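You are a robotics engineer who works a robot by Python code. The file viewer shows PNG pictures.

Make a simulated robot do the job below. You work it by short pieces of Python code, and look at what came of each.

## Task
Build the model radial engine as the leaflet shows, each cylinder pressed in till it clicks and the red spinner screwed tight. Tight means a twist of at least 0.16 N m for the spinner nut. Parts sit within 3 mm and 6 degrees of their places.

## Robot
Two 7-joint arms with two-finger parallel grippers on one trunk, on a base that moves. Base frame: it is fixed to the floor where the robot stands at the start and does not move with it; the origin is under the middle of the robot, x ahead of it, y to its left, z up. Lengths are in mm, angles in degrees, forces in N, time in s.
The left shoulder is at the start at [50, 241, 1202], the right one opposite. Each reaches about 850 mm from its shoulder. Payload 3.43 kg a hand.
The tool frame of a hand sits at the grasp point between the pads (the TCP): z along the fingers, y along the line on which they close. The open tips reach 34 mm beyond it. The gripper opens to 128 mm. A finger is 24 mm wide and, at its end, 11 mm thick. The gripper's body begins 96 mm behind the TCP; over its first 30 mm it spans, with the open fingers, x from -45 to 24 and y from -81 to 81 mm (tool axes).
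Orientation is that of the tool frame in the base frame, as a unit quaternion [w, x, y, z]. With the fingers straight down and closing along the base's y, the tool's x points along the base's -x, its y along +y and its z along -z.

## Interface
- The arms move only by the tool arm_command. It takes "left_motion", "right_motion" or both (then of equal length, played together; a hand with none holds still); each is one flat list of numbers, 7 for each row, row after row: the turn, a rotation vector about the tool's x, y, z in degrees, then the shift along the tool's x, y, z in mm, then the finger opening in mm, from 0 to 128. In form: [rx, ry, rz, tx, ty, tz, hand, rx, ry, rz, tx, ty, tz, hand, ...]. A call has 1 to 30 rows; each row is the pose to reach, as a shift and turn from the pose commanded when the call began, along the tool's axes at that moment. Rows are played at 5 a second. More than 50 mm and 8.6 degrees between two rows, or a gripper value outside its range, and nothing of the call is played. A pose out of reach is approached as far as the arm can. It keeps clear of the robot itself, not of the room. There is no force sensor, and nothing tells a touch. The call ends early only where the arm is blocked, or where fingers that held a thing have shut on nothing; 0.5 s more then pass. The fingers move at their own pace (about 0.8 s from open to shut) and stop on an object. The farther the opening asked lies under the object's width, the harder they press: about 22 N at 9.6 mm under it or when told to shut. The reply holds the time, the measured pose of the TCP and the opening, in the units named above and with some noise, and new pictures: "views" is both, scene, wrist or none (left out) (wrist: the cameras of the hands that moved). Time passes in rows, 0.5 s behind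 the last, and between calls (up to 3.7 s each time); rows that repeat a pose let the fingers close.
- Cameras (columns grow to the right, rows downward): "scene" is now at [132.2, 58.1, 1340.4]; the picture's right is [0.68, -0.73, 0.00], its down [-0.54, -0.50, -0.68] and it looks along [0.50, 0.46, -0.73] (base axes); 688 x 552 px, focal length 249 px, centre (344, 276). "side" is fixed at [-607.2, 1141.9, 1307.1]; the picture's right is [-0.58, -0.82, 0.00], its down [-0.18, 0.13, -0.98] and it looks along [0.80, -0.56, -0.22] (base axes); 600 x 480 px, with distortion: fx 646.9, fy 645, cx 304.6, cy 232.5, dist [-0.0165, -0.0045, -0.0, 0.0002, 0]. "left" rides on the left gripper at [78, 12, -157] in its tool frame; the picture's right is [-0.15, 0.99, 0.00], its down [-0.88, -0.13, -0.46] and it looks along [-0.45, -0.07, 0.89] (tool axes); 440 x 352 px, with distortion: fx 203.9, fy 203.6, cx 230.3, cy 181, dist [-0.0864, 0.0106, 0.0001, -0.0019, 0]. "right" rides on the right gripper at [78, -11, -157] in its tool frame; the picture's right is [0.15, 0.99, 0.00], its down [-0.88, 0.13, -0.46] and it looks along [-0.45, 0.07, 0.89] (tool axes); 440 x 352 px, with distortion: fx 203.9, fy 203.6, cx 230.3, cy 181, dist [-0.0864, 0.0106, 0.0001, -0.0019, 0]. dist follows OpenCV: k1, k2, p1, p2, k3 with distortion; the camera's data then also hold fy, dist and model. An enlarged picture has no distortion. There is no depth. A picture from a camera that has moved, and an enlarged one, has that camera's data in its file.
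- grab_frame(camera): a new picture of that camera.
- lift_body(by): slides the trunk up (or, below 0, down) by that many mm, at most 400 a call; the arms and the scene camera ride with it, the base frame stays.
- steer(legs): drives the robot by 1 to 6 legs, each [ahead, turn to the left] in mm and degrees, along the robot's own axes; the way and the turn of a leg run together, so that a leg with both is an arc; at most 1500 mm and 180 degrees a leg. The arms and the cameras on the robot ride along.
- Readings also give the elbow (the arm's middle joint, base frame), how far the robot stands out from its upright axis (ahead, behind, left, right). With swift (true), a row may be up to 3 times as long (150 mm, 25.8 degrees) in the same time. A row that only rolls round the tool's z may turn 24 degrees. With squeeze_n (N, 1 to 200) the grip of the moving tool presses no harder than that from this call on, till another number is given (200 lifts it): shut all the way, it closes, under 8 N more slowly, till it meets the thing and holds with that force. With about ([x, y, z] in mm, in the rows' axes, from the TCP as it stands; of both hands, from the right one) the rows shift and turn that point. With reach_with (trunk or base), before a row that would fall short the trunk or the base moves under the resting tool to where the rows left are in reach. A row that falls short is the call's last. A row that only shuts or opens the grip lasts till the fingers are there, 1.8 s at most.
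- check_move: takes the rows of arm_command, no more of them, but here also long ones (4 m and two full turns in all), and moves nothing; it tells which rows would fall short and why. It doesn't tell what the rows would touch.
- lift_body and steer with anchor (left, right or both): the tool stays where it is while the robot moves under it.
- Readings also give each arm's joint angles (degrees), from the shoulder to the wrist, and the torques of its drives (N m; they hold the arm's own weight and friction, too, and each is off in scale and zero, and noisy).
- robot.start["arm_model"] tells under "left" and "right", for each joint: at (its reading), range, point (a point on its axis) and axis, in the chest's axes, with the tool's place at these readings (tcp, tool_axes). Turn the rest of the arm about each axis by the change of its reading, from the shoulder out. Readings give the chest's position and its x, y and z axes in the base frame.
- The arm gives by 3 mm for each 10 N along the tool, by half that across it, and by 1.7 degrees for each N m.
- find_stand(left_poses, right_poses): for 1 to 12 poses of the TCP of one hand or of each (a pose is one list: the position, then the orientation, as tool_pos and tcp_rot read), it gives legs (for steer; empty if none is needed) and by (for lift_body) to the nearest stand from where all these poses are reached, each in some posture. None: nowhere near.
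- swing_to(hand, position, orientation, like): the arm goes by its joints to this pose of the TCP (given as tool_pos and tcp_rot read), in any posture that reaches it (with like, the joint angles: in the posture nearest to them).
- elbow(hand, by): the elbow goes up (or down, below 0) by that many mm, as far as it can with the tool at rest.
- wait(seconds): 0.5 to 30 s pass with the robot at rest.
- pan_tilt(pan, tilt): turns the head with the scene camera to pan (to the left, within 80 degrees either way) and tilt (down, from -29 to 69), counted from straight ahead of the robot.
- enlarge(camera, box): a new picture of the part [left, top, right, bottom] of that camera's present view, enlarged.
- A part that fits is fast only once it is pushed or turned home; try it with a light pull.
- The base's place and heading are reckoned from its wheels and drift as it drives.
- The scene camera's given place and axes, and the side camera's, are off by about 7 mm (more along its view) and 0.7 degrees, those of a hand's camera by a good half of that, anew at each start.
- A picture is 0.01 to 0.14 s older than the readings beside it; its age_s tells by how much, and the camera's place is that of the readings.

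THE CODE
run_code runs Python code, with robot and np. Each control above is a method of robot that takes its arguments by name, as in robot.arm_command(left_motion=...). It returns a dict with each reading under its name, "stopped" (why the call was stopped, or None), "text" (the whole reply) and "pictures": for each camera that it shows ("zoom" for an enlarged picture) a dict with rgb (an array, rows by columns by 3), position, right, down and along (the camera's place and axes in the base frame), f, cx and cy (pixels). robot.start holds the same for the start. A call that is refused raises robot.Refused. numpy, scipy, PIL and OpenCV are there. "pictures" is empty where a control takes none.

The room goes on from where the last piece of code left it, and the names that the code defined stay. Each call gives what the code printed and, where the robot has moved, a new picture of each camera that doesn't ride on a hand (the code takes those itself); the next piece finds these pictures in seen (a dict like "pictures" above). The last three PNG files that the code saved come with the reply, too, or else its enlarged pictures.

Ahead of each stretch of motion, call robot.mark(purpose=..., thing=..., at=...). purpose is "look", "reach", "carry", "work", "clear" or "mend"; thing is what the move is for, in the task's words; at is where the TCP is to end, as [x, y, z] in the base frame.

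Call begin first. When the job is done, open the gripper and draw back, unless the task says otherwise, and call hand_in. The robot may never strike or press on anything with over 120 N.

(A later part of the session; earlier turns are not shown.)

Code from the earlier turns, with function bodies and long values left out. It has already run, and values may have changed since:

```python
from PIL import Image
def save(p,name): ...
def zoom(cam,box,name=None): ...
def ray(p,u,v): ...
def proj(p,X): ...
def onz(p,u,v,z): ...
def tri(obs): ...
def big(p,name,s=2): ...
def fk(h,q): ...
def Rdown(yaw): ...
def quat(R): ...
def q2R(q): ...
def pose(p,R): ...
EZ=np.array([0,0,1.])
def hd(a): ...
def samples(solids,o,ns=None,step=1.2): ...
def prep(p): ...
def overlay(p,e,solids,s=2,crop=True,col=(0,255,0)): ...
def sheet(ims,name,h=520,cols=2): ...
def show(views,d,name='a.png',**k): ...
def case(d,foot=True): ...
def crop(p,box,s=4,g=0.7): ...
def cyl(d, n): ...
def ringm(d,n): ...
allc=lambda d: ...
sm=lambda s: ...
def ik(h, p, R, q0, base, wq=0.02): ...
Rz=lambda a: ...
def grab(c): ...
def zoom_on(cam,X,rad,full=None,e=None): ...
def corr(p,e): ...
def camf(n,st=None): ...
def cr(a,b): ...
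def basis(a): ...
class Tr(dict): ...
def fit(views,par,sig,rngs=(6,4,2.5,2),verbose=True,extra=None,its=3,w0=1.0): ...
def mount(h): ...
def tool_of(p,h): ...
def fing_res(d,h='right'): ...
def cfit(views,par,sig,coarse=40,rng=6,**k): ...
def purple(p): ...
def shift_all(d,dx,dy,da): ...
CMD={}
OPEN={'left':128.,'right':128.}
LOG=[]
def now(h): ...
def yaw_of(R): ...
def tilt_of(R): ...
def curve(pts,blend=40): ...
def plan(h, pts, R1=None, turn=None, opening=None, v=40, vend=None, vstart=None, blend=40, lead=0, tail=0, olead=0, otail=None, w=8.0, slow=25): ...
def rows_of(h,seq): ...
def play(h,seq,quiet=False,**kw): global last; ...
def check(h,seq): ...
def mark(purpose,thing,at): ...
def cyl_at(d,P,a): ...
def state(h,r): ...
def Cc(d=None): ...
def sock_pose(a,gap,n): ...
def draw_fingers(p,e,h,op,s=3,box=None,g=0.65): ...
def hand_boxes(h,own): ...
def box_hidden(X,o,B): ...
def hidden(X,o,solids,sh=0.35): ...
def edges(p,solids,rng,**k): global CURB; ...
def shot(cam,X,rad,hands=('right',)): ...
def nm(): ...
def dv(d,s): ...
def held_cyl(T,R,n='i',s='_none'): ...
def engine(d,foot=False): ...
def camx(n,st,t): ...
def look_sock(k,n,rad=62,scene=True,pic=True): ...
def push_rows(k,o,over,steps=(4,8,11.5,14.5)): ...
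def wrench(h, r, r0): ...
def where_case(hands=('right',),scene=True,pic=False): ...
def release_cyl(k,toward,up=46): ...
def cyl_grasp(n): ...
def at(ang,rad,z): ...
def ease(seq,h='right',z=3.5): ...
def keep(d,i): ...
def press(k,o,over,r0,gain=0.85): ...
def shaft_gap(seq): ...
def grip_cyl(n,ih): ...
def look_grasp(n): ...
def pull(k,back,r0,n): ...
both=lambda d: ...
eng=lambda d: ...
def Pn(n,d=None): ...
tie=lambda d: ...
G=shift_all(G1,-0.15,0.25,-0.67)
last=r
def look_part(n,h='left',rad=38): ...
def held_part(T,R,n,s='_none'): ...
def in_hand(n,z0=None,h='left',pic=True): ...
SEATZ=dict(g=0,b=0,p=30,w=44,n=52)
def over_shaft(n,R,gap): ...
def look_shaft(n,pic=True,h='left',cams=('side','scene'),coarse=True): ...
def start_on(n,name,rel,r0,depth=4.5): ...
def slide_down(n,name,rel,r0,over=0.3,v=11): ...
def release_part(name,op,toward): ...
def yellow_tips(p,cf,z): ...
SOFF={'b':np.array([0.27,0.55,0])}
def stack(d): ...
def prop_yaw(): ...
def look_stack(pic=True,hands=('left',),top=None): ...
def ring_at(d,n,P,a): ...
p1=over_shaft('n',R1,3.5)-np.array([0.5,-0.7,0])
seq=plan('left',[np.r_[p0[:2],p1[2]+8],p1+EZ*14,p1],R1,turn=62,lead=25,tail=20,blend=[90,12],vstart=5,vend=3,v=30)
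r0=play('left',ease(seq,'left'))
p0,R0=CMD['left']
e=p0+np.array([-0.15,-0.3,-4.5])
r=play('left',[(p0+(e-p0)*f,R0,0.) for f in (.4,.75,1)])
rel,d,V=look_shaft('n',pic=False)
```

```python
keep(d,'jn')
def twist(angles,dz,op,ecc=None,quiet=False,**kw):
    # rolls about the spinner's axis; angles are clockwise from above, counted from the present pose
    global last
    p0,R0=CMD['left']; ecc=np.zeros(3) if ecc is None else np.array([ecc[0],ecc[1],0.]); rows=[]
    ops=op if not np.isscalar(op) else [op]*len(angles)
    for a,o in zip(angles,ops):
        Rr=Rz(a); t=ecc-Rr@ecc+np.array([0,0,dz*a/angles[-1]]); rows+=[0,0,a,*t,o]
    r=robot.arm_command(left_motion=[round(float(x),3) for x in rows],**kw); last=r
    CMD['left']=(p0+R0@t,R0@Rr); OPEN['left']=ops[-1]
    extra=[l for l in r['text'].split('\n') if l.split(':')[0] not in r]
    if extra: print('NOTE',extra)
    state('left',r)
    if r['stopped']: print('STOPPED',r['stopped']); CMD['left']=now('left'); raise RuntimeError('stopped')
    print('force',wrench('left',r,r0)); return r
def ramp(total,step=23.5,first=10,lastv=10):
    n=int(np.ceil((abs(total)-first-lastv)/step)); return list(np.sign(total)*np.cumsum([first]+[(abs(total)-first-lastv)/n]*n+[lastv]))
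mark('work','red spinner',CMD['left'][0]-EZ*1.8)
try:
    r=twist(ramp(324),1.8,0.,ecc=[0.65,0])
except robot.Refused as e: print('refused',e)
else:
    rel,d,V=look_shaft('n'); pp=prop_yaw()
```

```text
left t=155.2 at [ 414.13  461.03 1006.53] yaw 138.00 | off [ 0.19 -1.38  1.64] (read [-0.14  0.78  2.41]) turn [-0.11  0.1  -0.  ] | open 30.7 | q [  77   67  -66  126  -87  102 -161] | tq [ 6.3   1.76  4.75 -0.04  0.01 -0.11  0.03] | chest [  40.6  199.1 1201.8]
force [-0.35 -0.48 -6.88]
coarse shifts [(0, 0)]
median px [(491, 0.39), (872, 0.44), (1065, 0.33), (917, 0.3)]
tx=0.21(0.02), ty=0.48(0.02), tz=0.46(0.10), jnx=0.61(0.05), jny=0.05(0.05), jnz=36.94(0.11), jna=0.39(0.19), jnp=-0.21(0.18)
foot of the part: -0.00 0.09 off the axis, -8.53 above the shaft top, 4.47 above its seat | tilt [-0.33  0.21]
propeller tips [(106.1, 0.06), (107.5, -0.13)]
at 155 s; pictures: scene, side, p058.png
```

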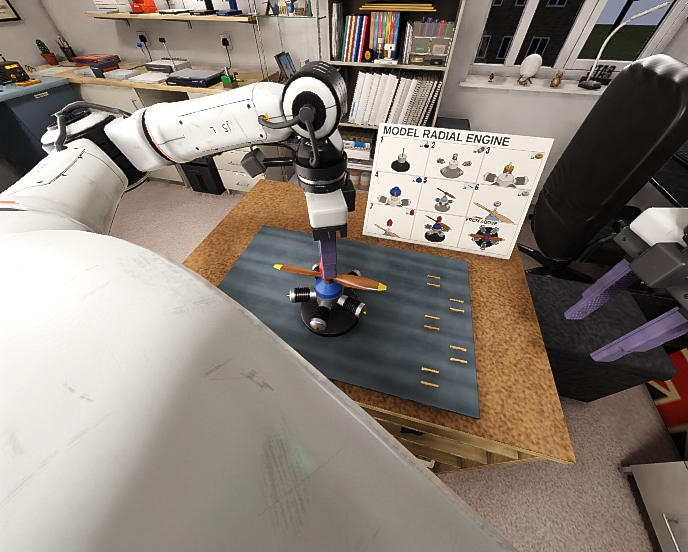

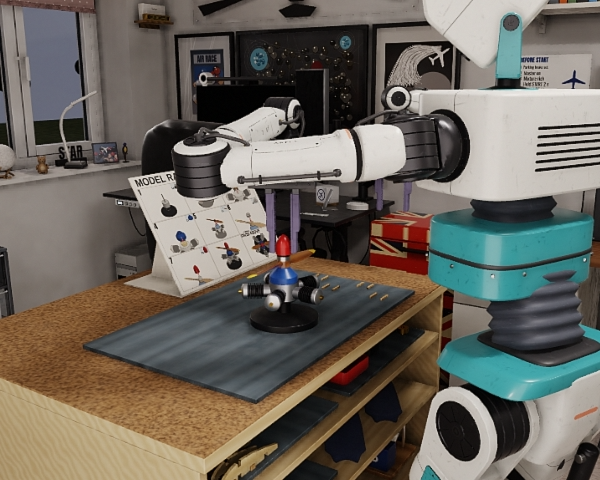

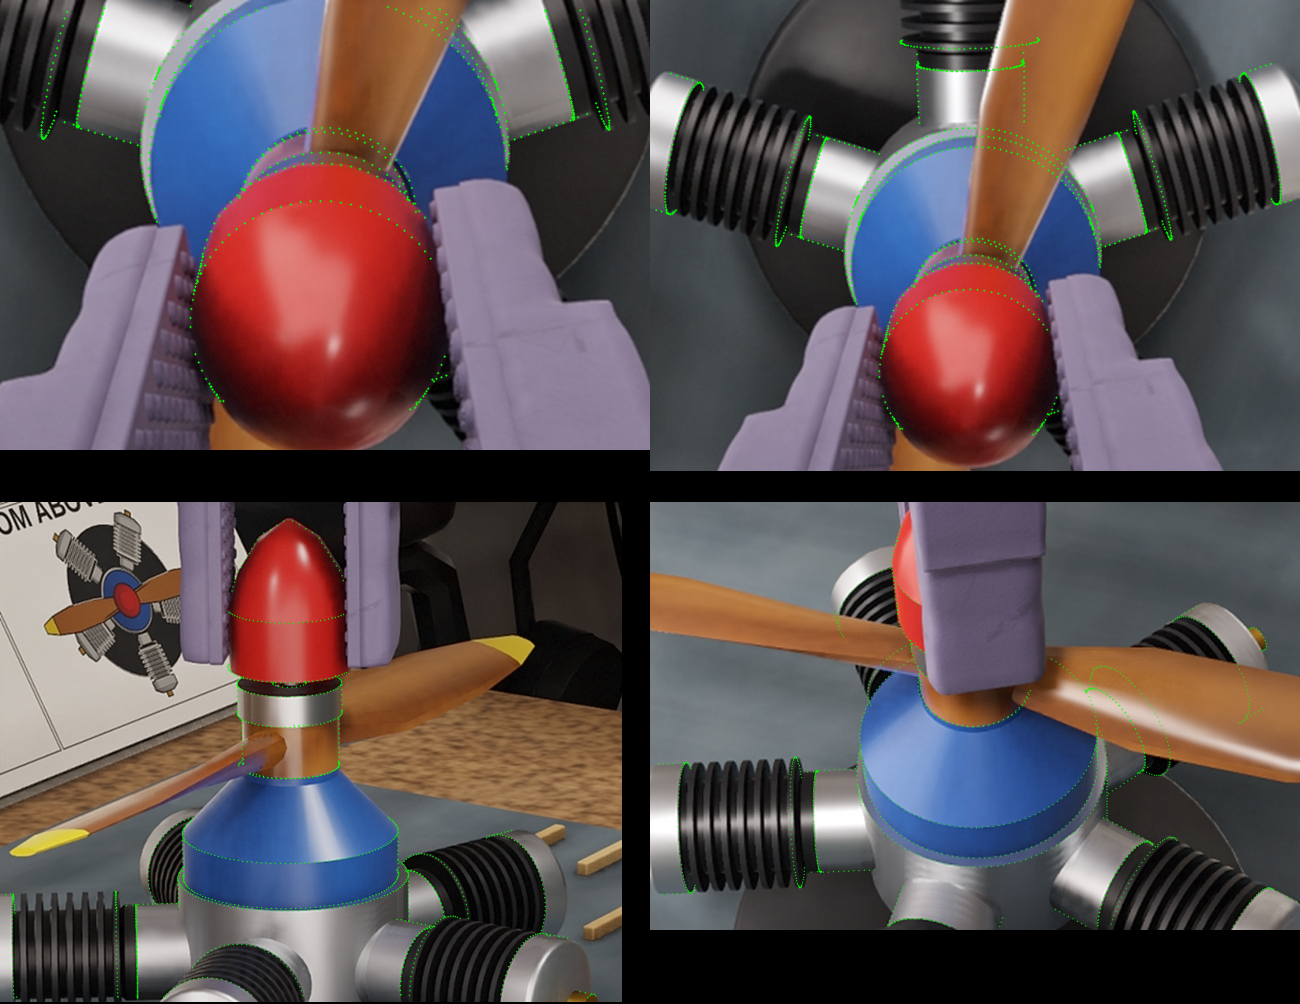

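```python
def rewind(by,up=0.,**kw):
    mark('work','red spinner',CMD['left'][0]+EZ*up)
    A=[0]+ramp(-by,first=14,lastv=8); A+=[A[-1]]
    r=twist(A,-up,[44.]*(len(A)-1)+[0.],**kw); assert 29.5<r['left_opening']<32.5
    G['jnx']=0; G['jny']=0; G['jna']=0; G['jnp']=0
    rel,d,V=look_shaft('n',pic=False); keep(d,'jn'); return rel
def stroke(by,pic=False,**kw):
    dz=by/360*1.25; mark('work','red spinner',CMD['left'][0]-EZ*dz)
    r=twist(ramp(by),dz,0.,ecc=[G['jnx'],0],**kw)
    rel,d,V=look_shaft('n',pic=pic); keep(d,'jn')
    if not pic: Image.fromarray(V[2][0]['rgb']).save(nm())
    return rel
print(robot.check_move(left_motion=[0,0,-110,0,0,0,44,0,0,-220,0,0,0,44,0,0,-329,0,0,0,44,0,0,-220,0,0,0,44,0,0,-110,0,0,0,44,0,0,7,0,0,0,44])['text'])
G['jnz']=36.2
rel=rewind(329,up=1.3)
assert 4.1<rel[2]-52<4.9
rel=stroke(336)
```

```text
every row is in reach
left t=160.3 at [ 414.5   461.94 1006.38] yaw 106.91 | off [ 0.56 -0.48  0.19] (read [-1.24 -0.22  0.41]) turn [-0.1  -0.2  -0.09] | open 30.8 | q [ 78  68 -68 126 -87 101 168] | tq [ 8.59  2.2   6.82 -1.28 -0.54  0.06  0.03] | chest [  40.7  199.1 1202. ]
force [ 1.42  1.24 -0.18]
coarse shifts [(2, 0)]
median px [(860, 0.43), (1117, 0.43), (1060, 0.3), (877, 0.33)]
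tx=-0.75(0.02), ty=-0.06(0.03), tz=-0.13(0.08), jnx=0.06(0.06), jny=-0.26(0.05), jnz=36.17(0.10), jna=-0.27(0.21), jnp=0.41(0.21)
foot of the part: -0.24 -0.01 off the axis, -8.51 above the shaft top, 4.49 above its seat | tilt [ 0.27 -0.04]
left t=164.1 at [ 412.96  461.87 1004.81] yaw 130.78 | off [-1.01 -0.56 -0.22] (read [-1.16  0.27  0.58]) turn [ 0.14  0.19 -0.22] | open 30.8 | q [  75   67  -65  126  -88  103 -168] | tq [ 9.01  2.13  7.15 -1.51 -0.69 -0.63 -0.01] | chest [  40.6  200.2 1199.6]
force [ 3.26 -0.62 -0.55]
coarse shifts [(-2, -2)]
median px [(633, 0.45), (967, 0.45), (1113, 0.31), (929, 0.32)]
tx=1.07(0.02), ty=-0.05(0.02), tz=0.19(0.10), jnx=0.00(0.05), jny=-0.02(0.05), jnz=36.27(0.11), jna=0.12(0.20), jnp=-0.04(0.20)
foot of the part: 0.03 0.09 off the axis, -9.85 above the shaft top, 3.15 above its seat | tilt [ 0.07 -0.07]
at 164 s; pictures: scene, side, p059.png
```

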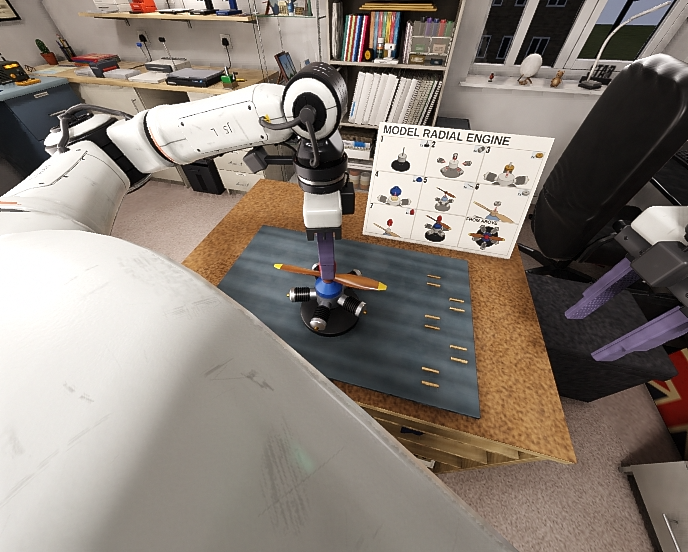

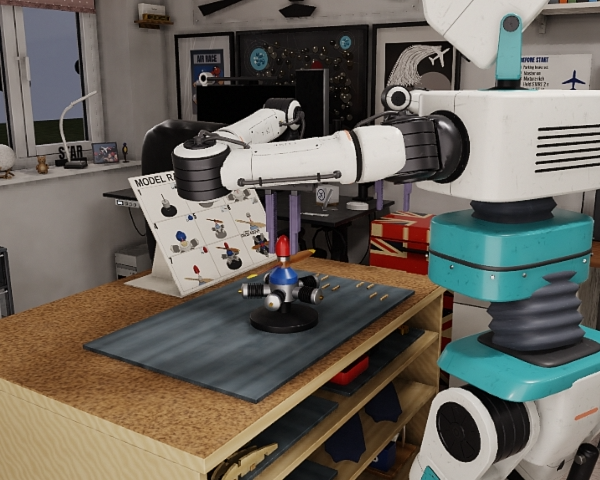

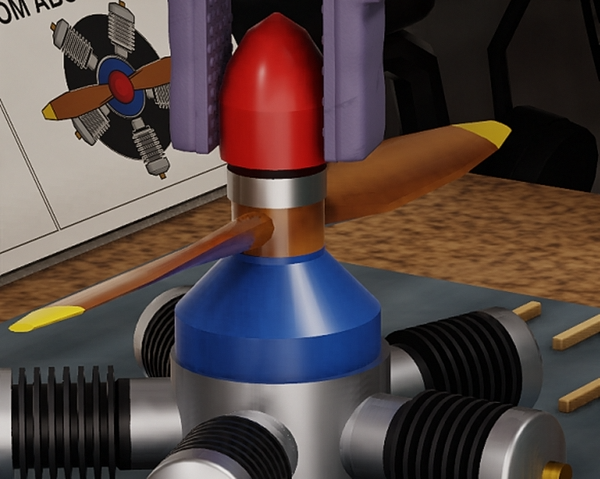

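```python
def twist(angles,dz,op,ecc=None,shift=(0,0),**kw):
    # rolls about the spinner's axis; angles are clockwise from above, counted from the present pose
    global last
    p0,R0=CMD['left']; ecc=np.zeros(3) if ecc is None else np.array([ecc[0],ecc[1],0.]); rows=[]
    ops=op if not np.isscalar(op) else [op]*len(angles); sh=R0.T@np.array([shift[0],shift[1],-dz])
    for a,o in zip(angles,ops):
        Rr=Rz(a); t=ecc-Rr@ecc+sh*a/angles[-1]; rows+=[0,0,a,*t,o]
    r=robot.arm_command(left_motion=[round(float(x),3) for x in rows],**kw); last=r
    CMD['left']=(p0+R0@t,R0@Rr); OPEN['left']=ops[-1]
    extra=[l for l in r['text'].split('\n') if l.split(':')[0] not in r]
    if extra: print('NOTE',extra)
    state('left',r)
    if r['stopped']: print('STOPPED',r['stopped']); CMD['left']=now('left'); raise RuntimeError('stopped')
    print('force',wrench('left',r,r0)); return r
def stroke(by,pic=False,**kw):
    dz=by/360*1.5; mark('work','red spinner',CMD['left'][0]-EZ*dz)
    r=twist(ramp(by),dz,0.,ecc=[G['jnx'],0],**kw)
    rel,d,V=look_shaft('n',pic=pic); keep(d,'jn')
    if not pic: Image.fromarray(V[2][0]['rgb']).save(nm())
    return rel
rel=rewind(336,shift=(-0.5,-0.2))
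rel=stroke(336); pp=prop_yaw()
```

```text
left t=169.0 at [ 413.17  461.7  1005.44] yaw 107.08 | off [-0.3  -0.54  0.41] (read [ 0.54 -0.03  0.78]) turn [ 0.05 -0.03  0.08] | open 30.8 | q [ 77  68 -67 126 -88 102 168] | tq [ 8.2   1.54  6.31 -0.34 -0.1   0.06  0.09] | chest [  40.9  197.4 1205.9]
force [-0.24  0.23 -0.9 ]
coarse shifts [(-2, -2)]
median px [(841, 0.4), (1110, 0.43), (1045, 0.3), (922, 0.35)]
tx=1.06(0.02), ty=-0.49(0.03), tz=-0.02(0.08), jnx=0.71(0.06), jny=-0.14(0.06), jnz=36.63(0.10), jna=-0.06(0.21), jnp=0.07(0.23)
foot of the part: 0.04 0.07 off the axis, -9.80 above the shaft top, 3.20 above its seat | tilt [ 0.06 -0.09]
left t=172.6 at [ 414.85  461.36 1003.38] yaw 130.91 | off [ 1.13 -1.02 -0.24] (read [-0.42 -0.57  1.28]) turn [ 0.24 -0.08 -0.09] | open 30.8 | q [  74   67  -64  126  -89  103 -168] | tq [ 7.9   1.84  6.57 -0.29 -0.13  0.15  0.02] | chest [  40.5  200.4 1203.2]
force [-0.33  0.59 -0.4 ]
coarse shifts [(2, 0)]
median px [(625, 0.51), (968, 0.5), (1112, 0.34), (936, 0.33)]
tx=-0.61(0.02), ty=-0.17(0.02), tz=0.78(0.10), jnx=0.69(0.05), jny=-0.18(0.05), jnz=36.46(0.11), jna=0.29(0.20), jnp=0.33(0.19)
foot of the part: -0.16 -0.06 off the axis, -10.87 above the shaft top, 2.13 above its seat | tilt [-0.03  0.19]
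propeller tips [(106.1, 0.06), (107.4, -0.14), (108.7, -36.13)]
at 173 s; pictures: scene, side, p060.png
```

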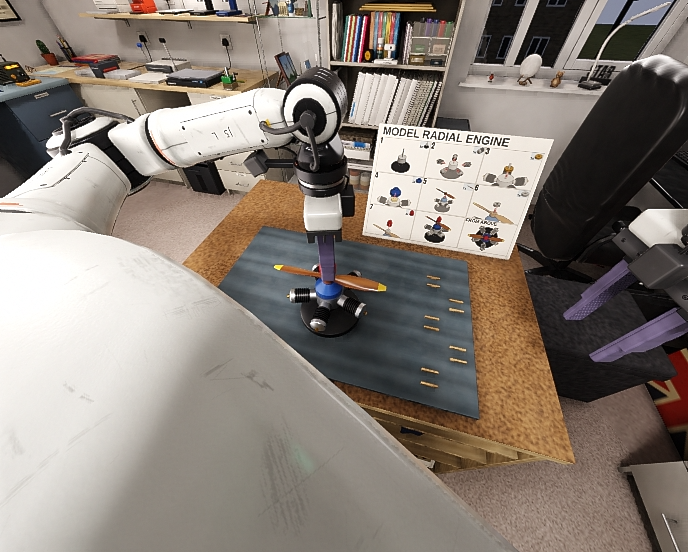

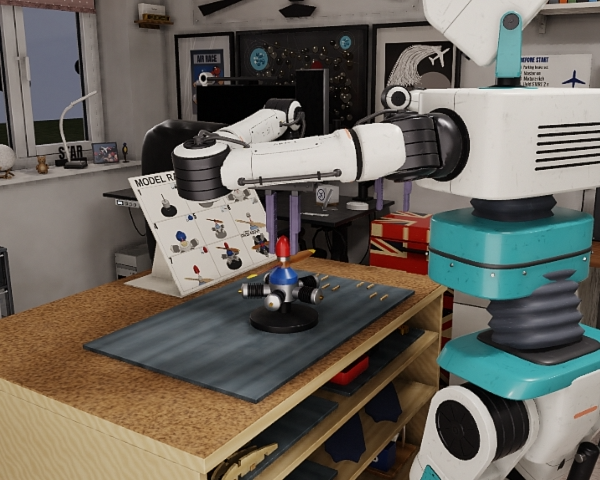

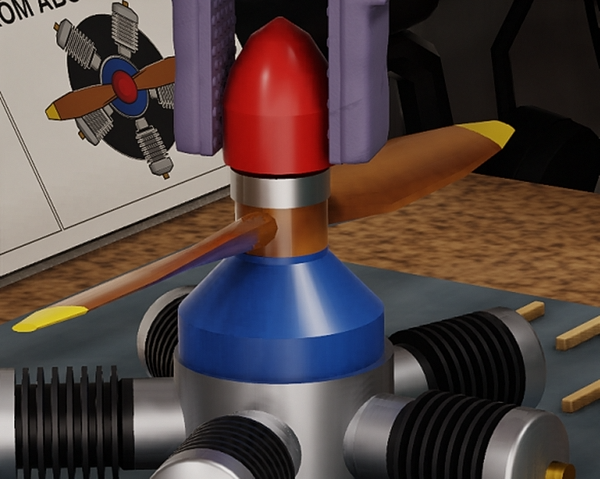

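```python
def stroke(by,pic=False,**kw):
    dz=by/360*1.25; mark('work','red spinner',CMD['left'][0]-EZ*dz)
    r=twist(ramp(by),dz,0.,ecc=[G['jnx'],0],**kw)
    rel,d,V=look_shaft('n',pic=pic); keep(d,'jn')
    if not pic: Image.fromarray(V[2][0]['rgb']).save(nm())
    return rel
rel=rewind(336)
rel=stroke(336); pp=prop_yaw()
print([ (round(yaw_of(R)),r['left_joint torques'][6]) for h,r,p,R in LOG if h=='left'])
```

```text
left t=177.6 at [ 413.62  460.51 1003.56] yaw 107.04 | off [-0.1  -1.87 -0.06] (read [-0.52 -0.67  1.08]) turn [0.09 0.04 0.04] | open 31.0 | q [ 79  68 -68 126 -87 102 168] | tq [ 8.46  2.04  6.6  -1.41 -0.54  0.06  0.07] | chest [  40.   199.3 1197. ]
force [ 1.48  1.24 -0.88]
coarse shifts [(0, 0)]
median px [(842, 0.39), (1125, 0.4), (1088, 0.3), (909, 0.33)]
tx=0.55(0.02), ty=0.47(0.03), tz=0.46(0.08), jnx=0.79(0.06), jny=-0.13(0.06), jnz=36.33(0.10), jna=0.19(0.21), jnp=0.14(0.22)
foot of the part: -0.07 -0.05 off the axis, -10.89 above the shaft top, 2.11 above its seat | tilt [0.12 0.13]
left t=181.2 at [ 414.82  461.17 1001.91] yaw 130.89 | off [ 0.81 -1.37 -0.55] (read [-0.21 -0.83  0.44]) turn [-0.   -0.01 -0.11] | open 31.0 | q [  76   67  -65  126  -87  103 -168] | tq [ 7.41  2.27  6.29 -1.03 -0.66  0.02  0.  ] | chest [  39.9  199.2 1196.5]
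force [ 1.81  1.27 -3.03]
coarse shifts [(0, 0)]
median px [(652, 0.53), (986, 0.49), (1105, 0.34), (927, 0.32)]
tx=-0.49(0.02), ty=0.08(0.02), tz=0.92(0.10), jnx=0.76(0.05), jny=-0.14(0.04), jnz=36.30(0.11), jna=0.17(0.19), jnp=0.17(0.18)
foot of the part: -0.13 -0.08 off the axis, -12.05 above the shaft top, 0.95 above its seat | tilt [0.01 0.25]
propeller tips [(106.0, 0.05), (107.5, -0.14), (108.9, -36.17)]
[(-68, 0.05), (-68, 0.13), (-68, 0.1), (-68, 0.05), (-67, 0.01), (-68, 0.07), (-68, 0.13), (-67, 0.06), (-68, 0.06), (-68, 0.07), (-68, 0.05), (-68, 0.01), (-64, 0.05), (-64, 0.1), (-67, 0.04), (-68, 0.13), (-68, 0.06), (-34, 0.12), (-34, 0.09), (-34, 0.14), (-34, 0.07), (-34, 0.03), (-34, 0.11), (-34, 0.07), (40, 0.05), (40, 0.06), (102, 0.02), (102, 0.08), (102, 0.16), (138, 0.03), (107, 0.03), (131, -0.01), (107, 0.09), (131, 0.02), (107, 0.07), (131, 0.0)]
at 181 s; pictures: scene, side, p061.png
```

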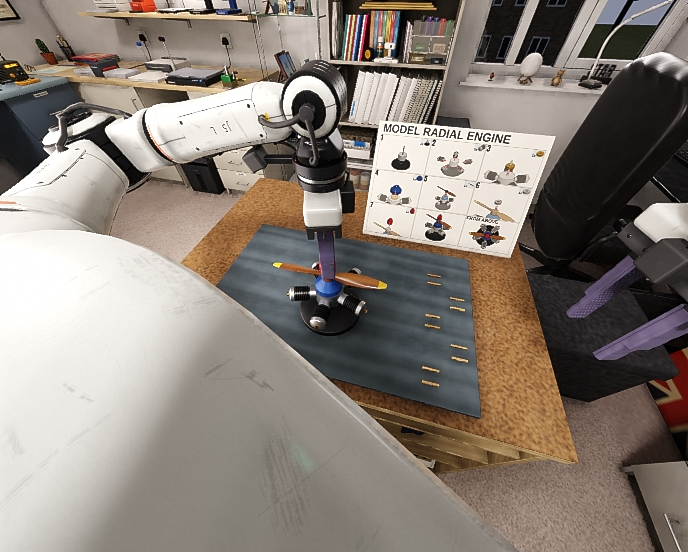

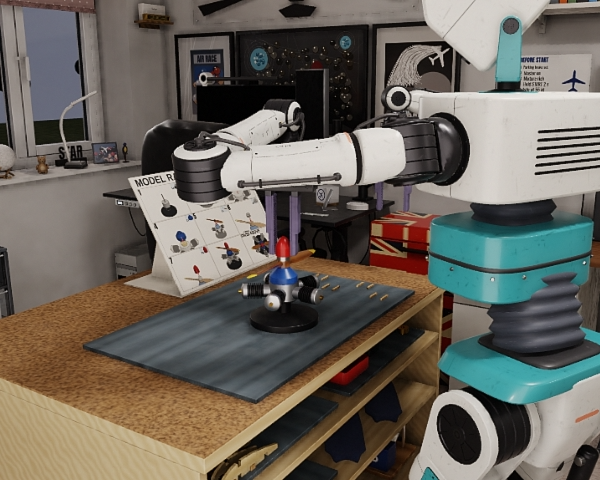

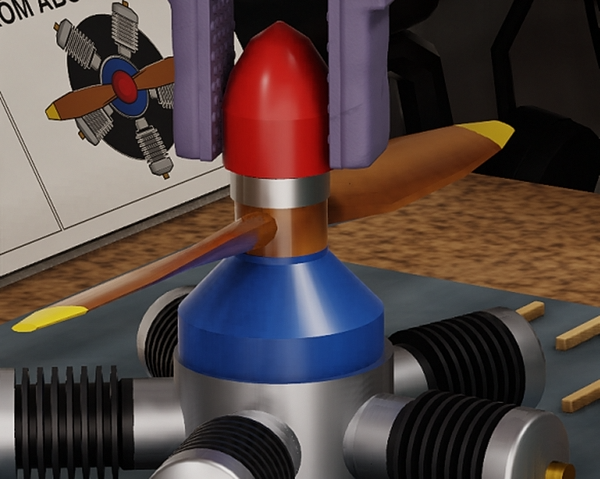

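```python
rel=rewind(336,shift=(-0.2,-0.2),squeeze_n=15)
rel=stroke(245); pp=prop_yaw()
```

```text
left t=186.7 at [ 413.94  461.79 1001.56] yaw 107.05 | off [ 0.13 -0.55 -0.9 ] (read [-0.31 -0.43 -0.06]) turn [0.01 0.11 0.05] | open 31.0 | q [ 79  68 -69 126 -87 102 168] | tq [ 8.02  1.53  6.48 -0.54 -0.01  0.03  0.09] | chest [  40.5  198.7 1194.5]
force [-0.4   0.02 -0.56]
coarse shifts [(0, -2)]
median px [(839, 0.4), (1090, 0.4), (1072, 0.31), (919, 0.3)]
tx=0.19(0.02), ty=-0.33(0.03), tz=0.75(0.08), jnx=0.46(0.06), jny=-0.09(0.06), jnz=35.80(0.10), jna=-0.22(0.21), jnp=-0.06(0.21)
foot of the part: -0.02 0.08 off the axis, -12.07 above the shaft top, 0.93 above its seat | tilt [ 0.12 -0.24]
left t=189.5 at [ 414.13  463.18 1001.52] yaw -137.79 | off [ 0.11  0.1  -0.09] (read [ 0.88 -0.28 -0.21]) turn [ 0.02 -0.    0.21] | open 31.0 | q [ 75  67 -64 126 -88 103 -77] | tq [ 7.39  1.35  5.68  0.34  0.36  0.11 -0.17] | chest [  41.4  200.1 1197.9]
force [-1.99 -0.52 -2.21]
coarse shifts [(2, 0)]
median px [(685, 0.41), (1107, 0.42), (1029, 0.31), (1014, 0.33)]
tx=0.53(0.02), ty=-0.68(0.02), tz=-0.02(0.09), jnx=0.90(0.06), jny=0.08(0.04), jnz=35.45(0.11), jna=0.48(0.19), jnp=-0.02(0.17)
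foot of the part: 0.08 0.16 off the axis, -12.53 above the shaft top, 0.47 above its seat | tilt [-0.35 -0.36]
propeller tips [(106.1, 0.09), (107.4, -0.21), (109.1, -36.28)]
at 189 s; pictures: scene, side, p062.png
```

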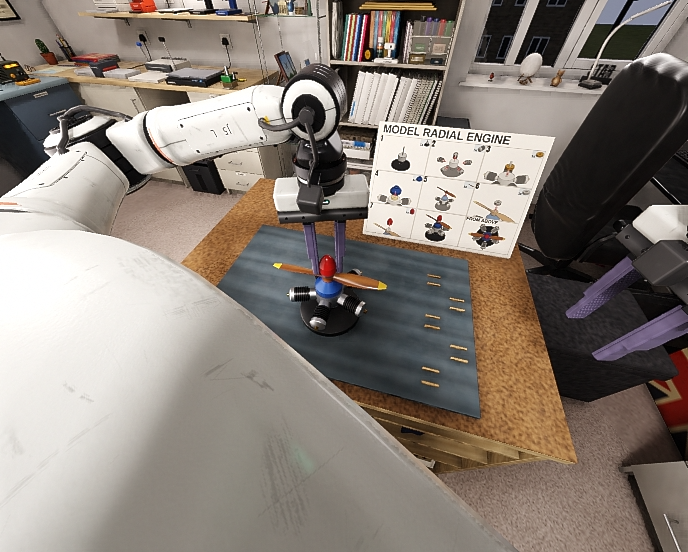

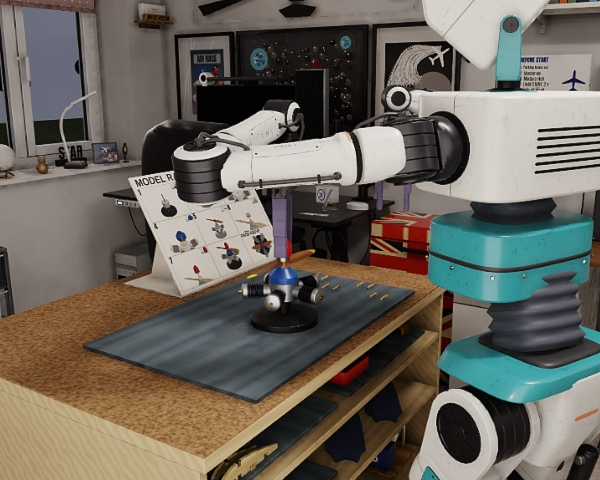

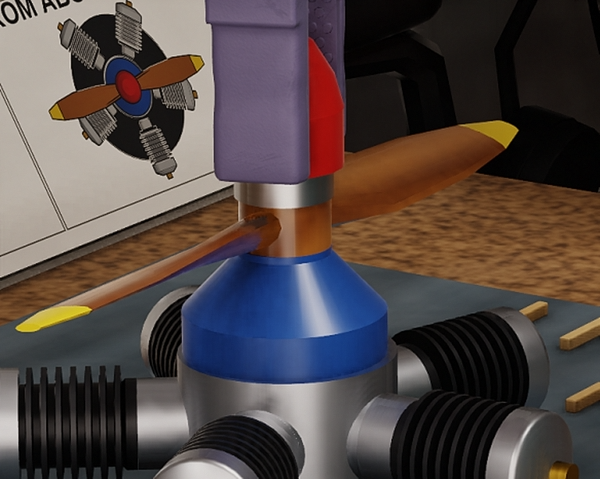

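```python
A0=zoom_on('scene',Cc()+EZ*62,40)
mark('work','red spinner',CMD['left'][0])
r=twist([2,6,12,18,24,28,30],0.05,0.,ecc=[G['jnx'],0],squeeze_n=21)
rel,d,V=look_shaft('n',pic=False); keep(d,'jn'); pp=prop_yaw()
A1=zoom_on('scene',Cc()+EZ*62,40); sheet([A0['rgb'],A1['rgb'],zoom_on('side',Cc()+EZ*55,45)['rgb']],nm(),cols=3,h=480)
dc=where_case(hands=('left',))
```

```text
left t=191.1 at [414.49 462.1  999.88] yaw -167.38 | off [ 0.26 -0.56 -1.68] (read [ 0.47 -0.37 -0.36]) turn [-0.03 -0.06  0.62] | open 30.6 | q [  76   68  -65  126  -88  102 -106] | tq [ 7.58  1.52  6.48  0.    0.05  0.01 -0.38] | chest [  41.5  200.1 1197.4]
force [-0.73 -0.26 -0.84]
coarse shifts [(0, 0)]
median px [(877, 0.37), (1236, 0.43), (1055, 0.32), (965, 0.33)]
tx=0.00(0.02), ty=-0.15(0.02), tz=1.69(0.08), jnx=0.70(0.06), jny=-0.08(0.04), jnz=35.15(0.10), jna=0.74(0.20), jnp=-0.03(0.18)
foot of the part: 0.00 -0.10 off the axis, -12.16 above the shaft top, 0.84 above its seat | tilt [-0.78 -0.16]
propeller tips [(106.1, 0.04), (107.4, -0.2), (108.9, -36.33)]
stand moved [0.21 0.06 0.  ] -0.03 [(1217, 0.35), (1094, 0.39)]
at 191 s; pictures: scene, side, p063.png
```

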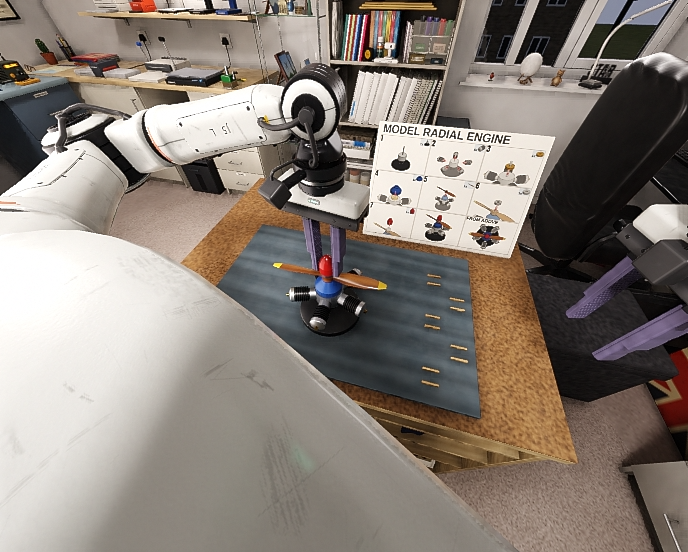

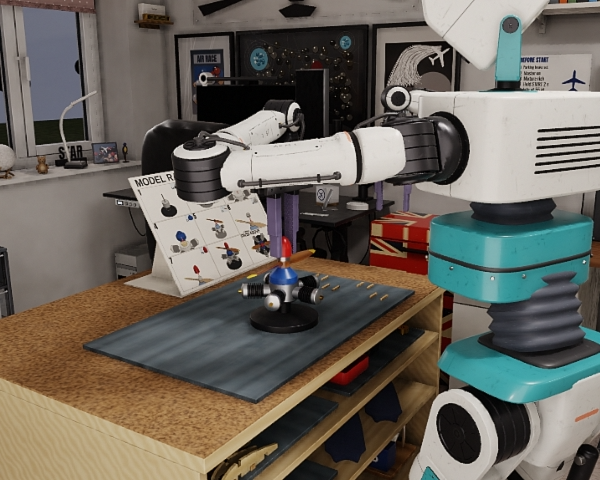

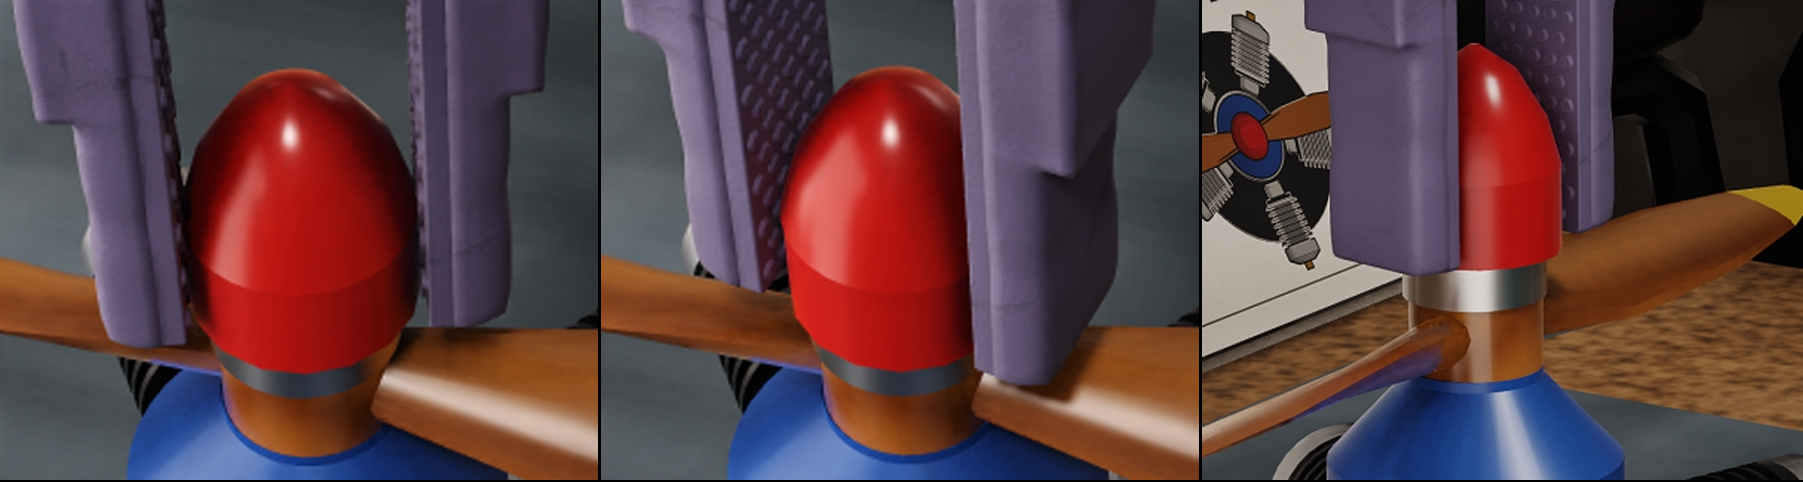

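```python
def full(d):
    S=engine(d)
    for s in 'bpwn': S=S+ring_at(d,s,Cc(d)+EZ*(SEATZ[s]+d['Z'+s])+np.array([d['X'+s],d['Y'+s],0]),EZ)
    return S
for s in 'bpwn':
    o=SOFF.get(s,np.zeros(3)); G.update({'X'+s:o[0],'Y'+s:o[1],'Z'+s:0.})
HL=('left',)
V=[(shot('side',Cc()+EZ*45,55,HL),camx('D','u','_d'),full),(shot('side',Cc()+EZ*62,35,HL),camx('D','u','_d'),full),(shot('scene',Cc()+EZ*45,60,HL),camx('S',None,'_s'),full)]
sg={'_d0':(0,1.),'_d1':(0,1.),'_s0':(0,.7),'_s1':(0,.7)}; sg.update({c+s:(1.5 if c=='Z' else .4) for c in 'XYZ' for s in 'bpwn'})
d=fit(V,G,sg,rngs=(7,4,3,2,2)); show(V[:2],d,nm(),h=640)
```

```text
median px [(680, 0.29), (198, 0.62), (701, 0.33)]
Xb=0.36(0.04), Xp=-0.11(0.05), Xw=-0.11(0.07), Xn=-0.26(0.04), Yb=0.57(0.03), Yp=0.30(0.04), Yw=0.40(0.05), Yn=-0.16(0.03), Zb=-0.07(0.04), Zp=-0.11(0.05), Zw=-0.13(0.04), Zn=0.70(0.04)
at 191 s; pictures: p064.png
```

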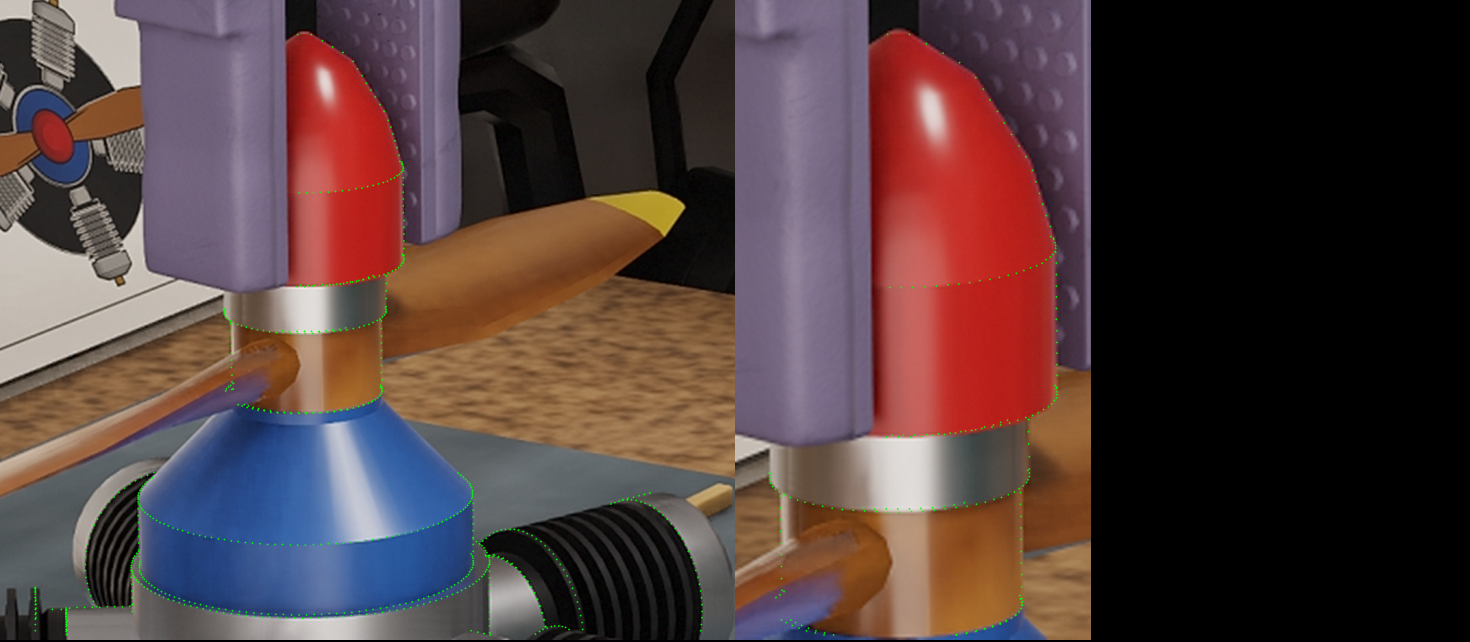

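```python
p0,R0=CMD['left']; e=p0+EZ*105+hd(105)*120
mark('clear','red spinner',e)
seq=[(p0,R0,60.)]; OPEN['left']=60.; seq+=plan('left',[p0+EZ*85,e],blend=30,v=32,vstart=8,opening=90,olead=30,otail=0)
r=play('left',seq,squeeze_n=200)
HB=('left',)
fl=lambda d:full(d)
V=[(shot('side',Cc()+EZ*45,58,HB),camx('D','u','_d'),fl),(shot('scene',Cc()+EZ*45,62,HB),camx('S',None,'_s'),fl)]
d=fit(V,G,sg,rngs=(7,4,3,2,2)); pp=prop_yaw()
def cyls(d):
    S=case(d,False)
    for k in range(5):
        a=hd(d['yaw']+72*k+d['A%d'%k]); a=a+EZ*np.radians(d['P%d'%k]); a/=np.linalg.norm(a); S=S+cyl_at(d,Cc(d)-EZ*20+hd(d['yaw']+72*k)*(32+d['O%d'%k]),a)
    return S+[s[:5]+('o',) for s in full(d)[len(engine(d)):]]
sc={'_d0':(0,1.),'_d1':(0,1.),'_s0':(0,.7),'_s1':(0,.7)}
for k in range(5):
    for c in 'OAP': G[c+str(k)]=0.; sc[c+str(k)]=1.5
V2=[(shot('side',Cc(),115,HB),camx('D','u','_d'),cyls),(shot('scene',Cc(),135,HB),camx('S',None,'_s'),cyls)]
d2=fit(V2,G,sc,rngs=(4,3,2,2))
sheet([V2[0][0]['rgb'],pp['rgb']],nm(),h=600)
```

```text
left t=194.0 at [ 384.24  577.27 1106.82] yaw -168.09 | off [ 1.07 -1.31  0.26] (read [ 0.63 -0.58 -0.16]) turn [-0.06  0.27 -0.09] | open 90.8 | q [  94   84  -65  119  -74  116 -127] | tq [ 5.12 -0.98  6.01 -1.42 -0.04  0.08  0.14] | chest [  40.5  199.5 1196.8]
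median px [(813, 0.28), (813, 0.33)]
Xb=0.35(0.04), Xp=-0.12(0.06), Xw=-0.10(0.06), Xn=-0.28(0.04), Yb=0.57(0.03), Yp=0.28(0.05), Yw=0.44(0.05), Yn=-0.08(0.03), Zb=-0.11(0.04), Zp=-0.18(0.06), Zw=-0.22(0.05), Zn=0.59(0.05)
propeller tips [(106.0, 0.01), (107.5, -0.19), (108.9, -36.26)]
median px [(924, 0.22), (963, 0.3)]
O0=0.08(0.07), A0=-0.05(0.14), P0=-0.01(0.17), O1=-0.04(0.11), A1=-0.16(0.17), P1=0.21(0.25), O2=-0.00(0.05), A2=0.36(0.23), P2=0.01(0.15), O3=-0.01(0.06), A3=-0.04(0.09), P3=0.01(0.11), O4=0.03(0.07), A4=-0.10(0.08), P4=-0.18(0.10)
at 194 s; pictures: scene, side, p065.png
```

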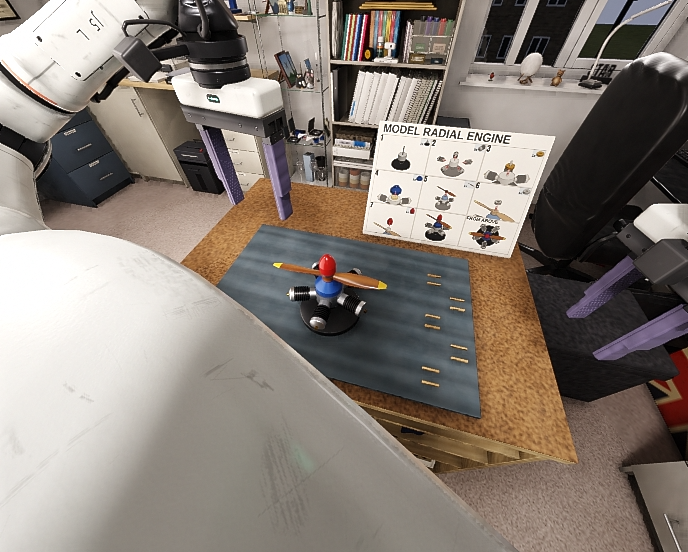

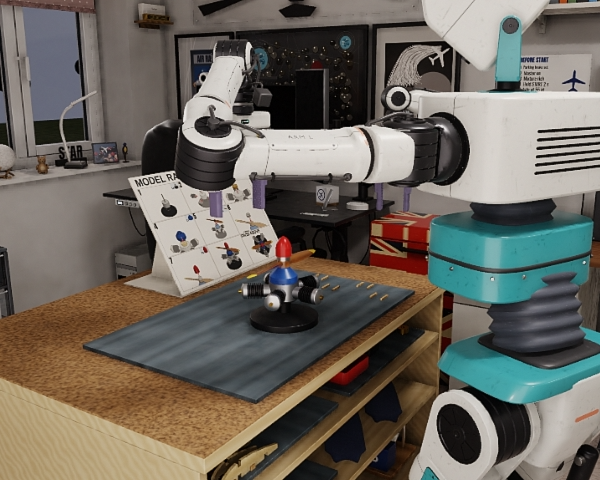

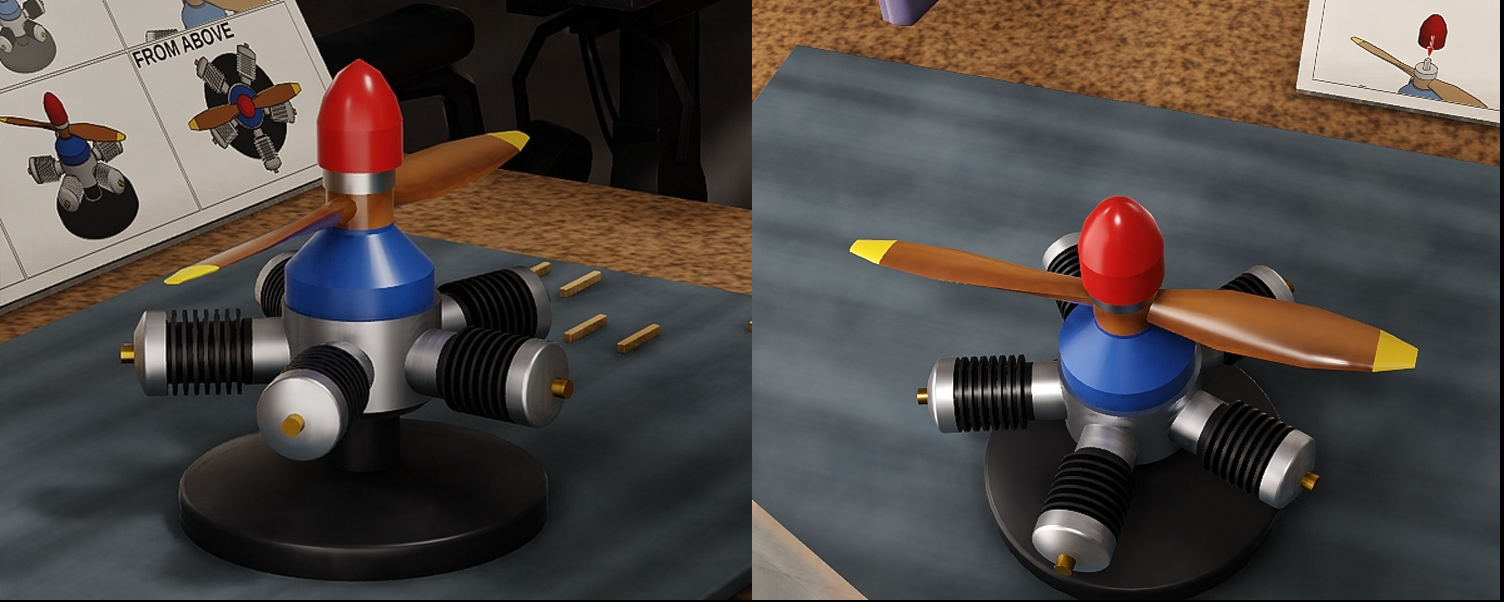

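Request:
hand_in()

```text
Handed in.
```

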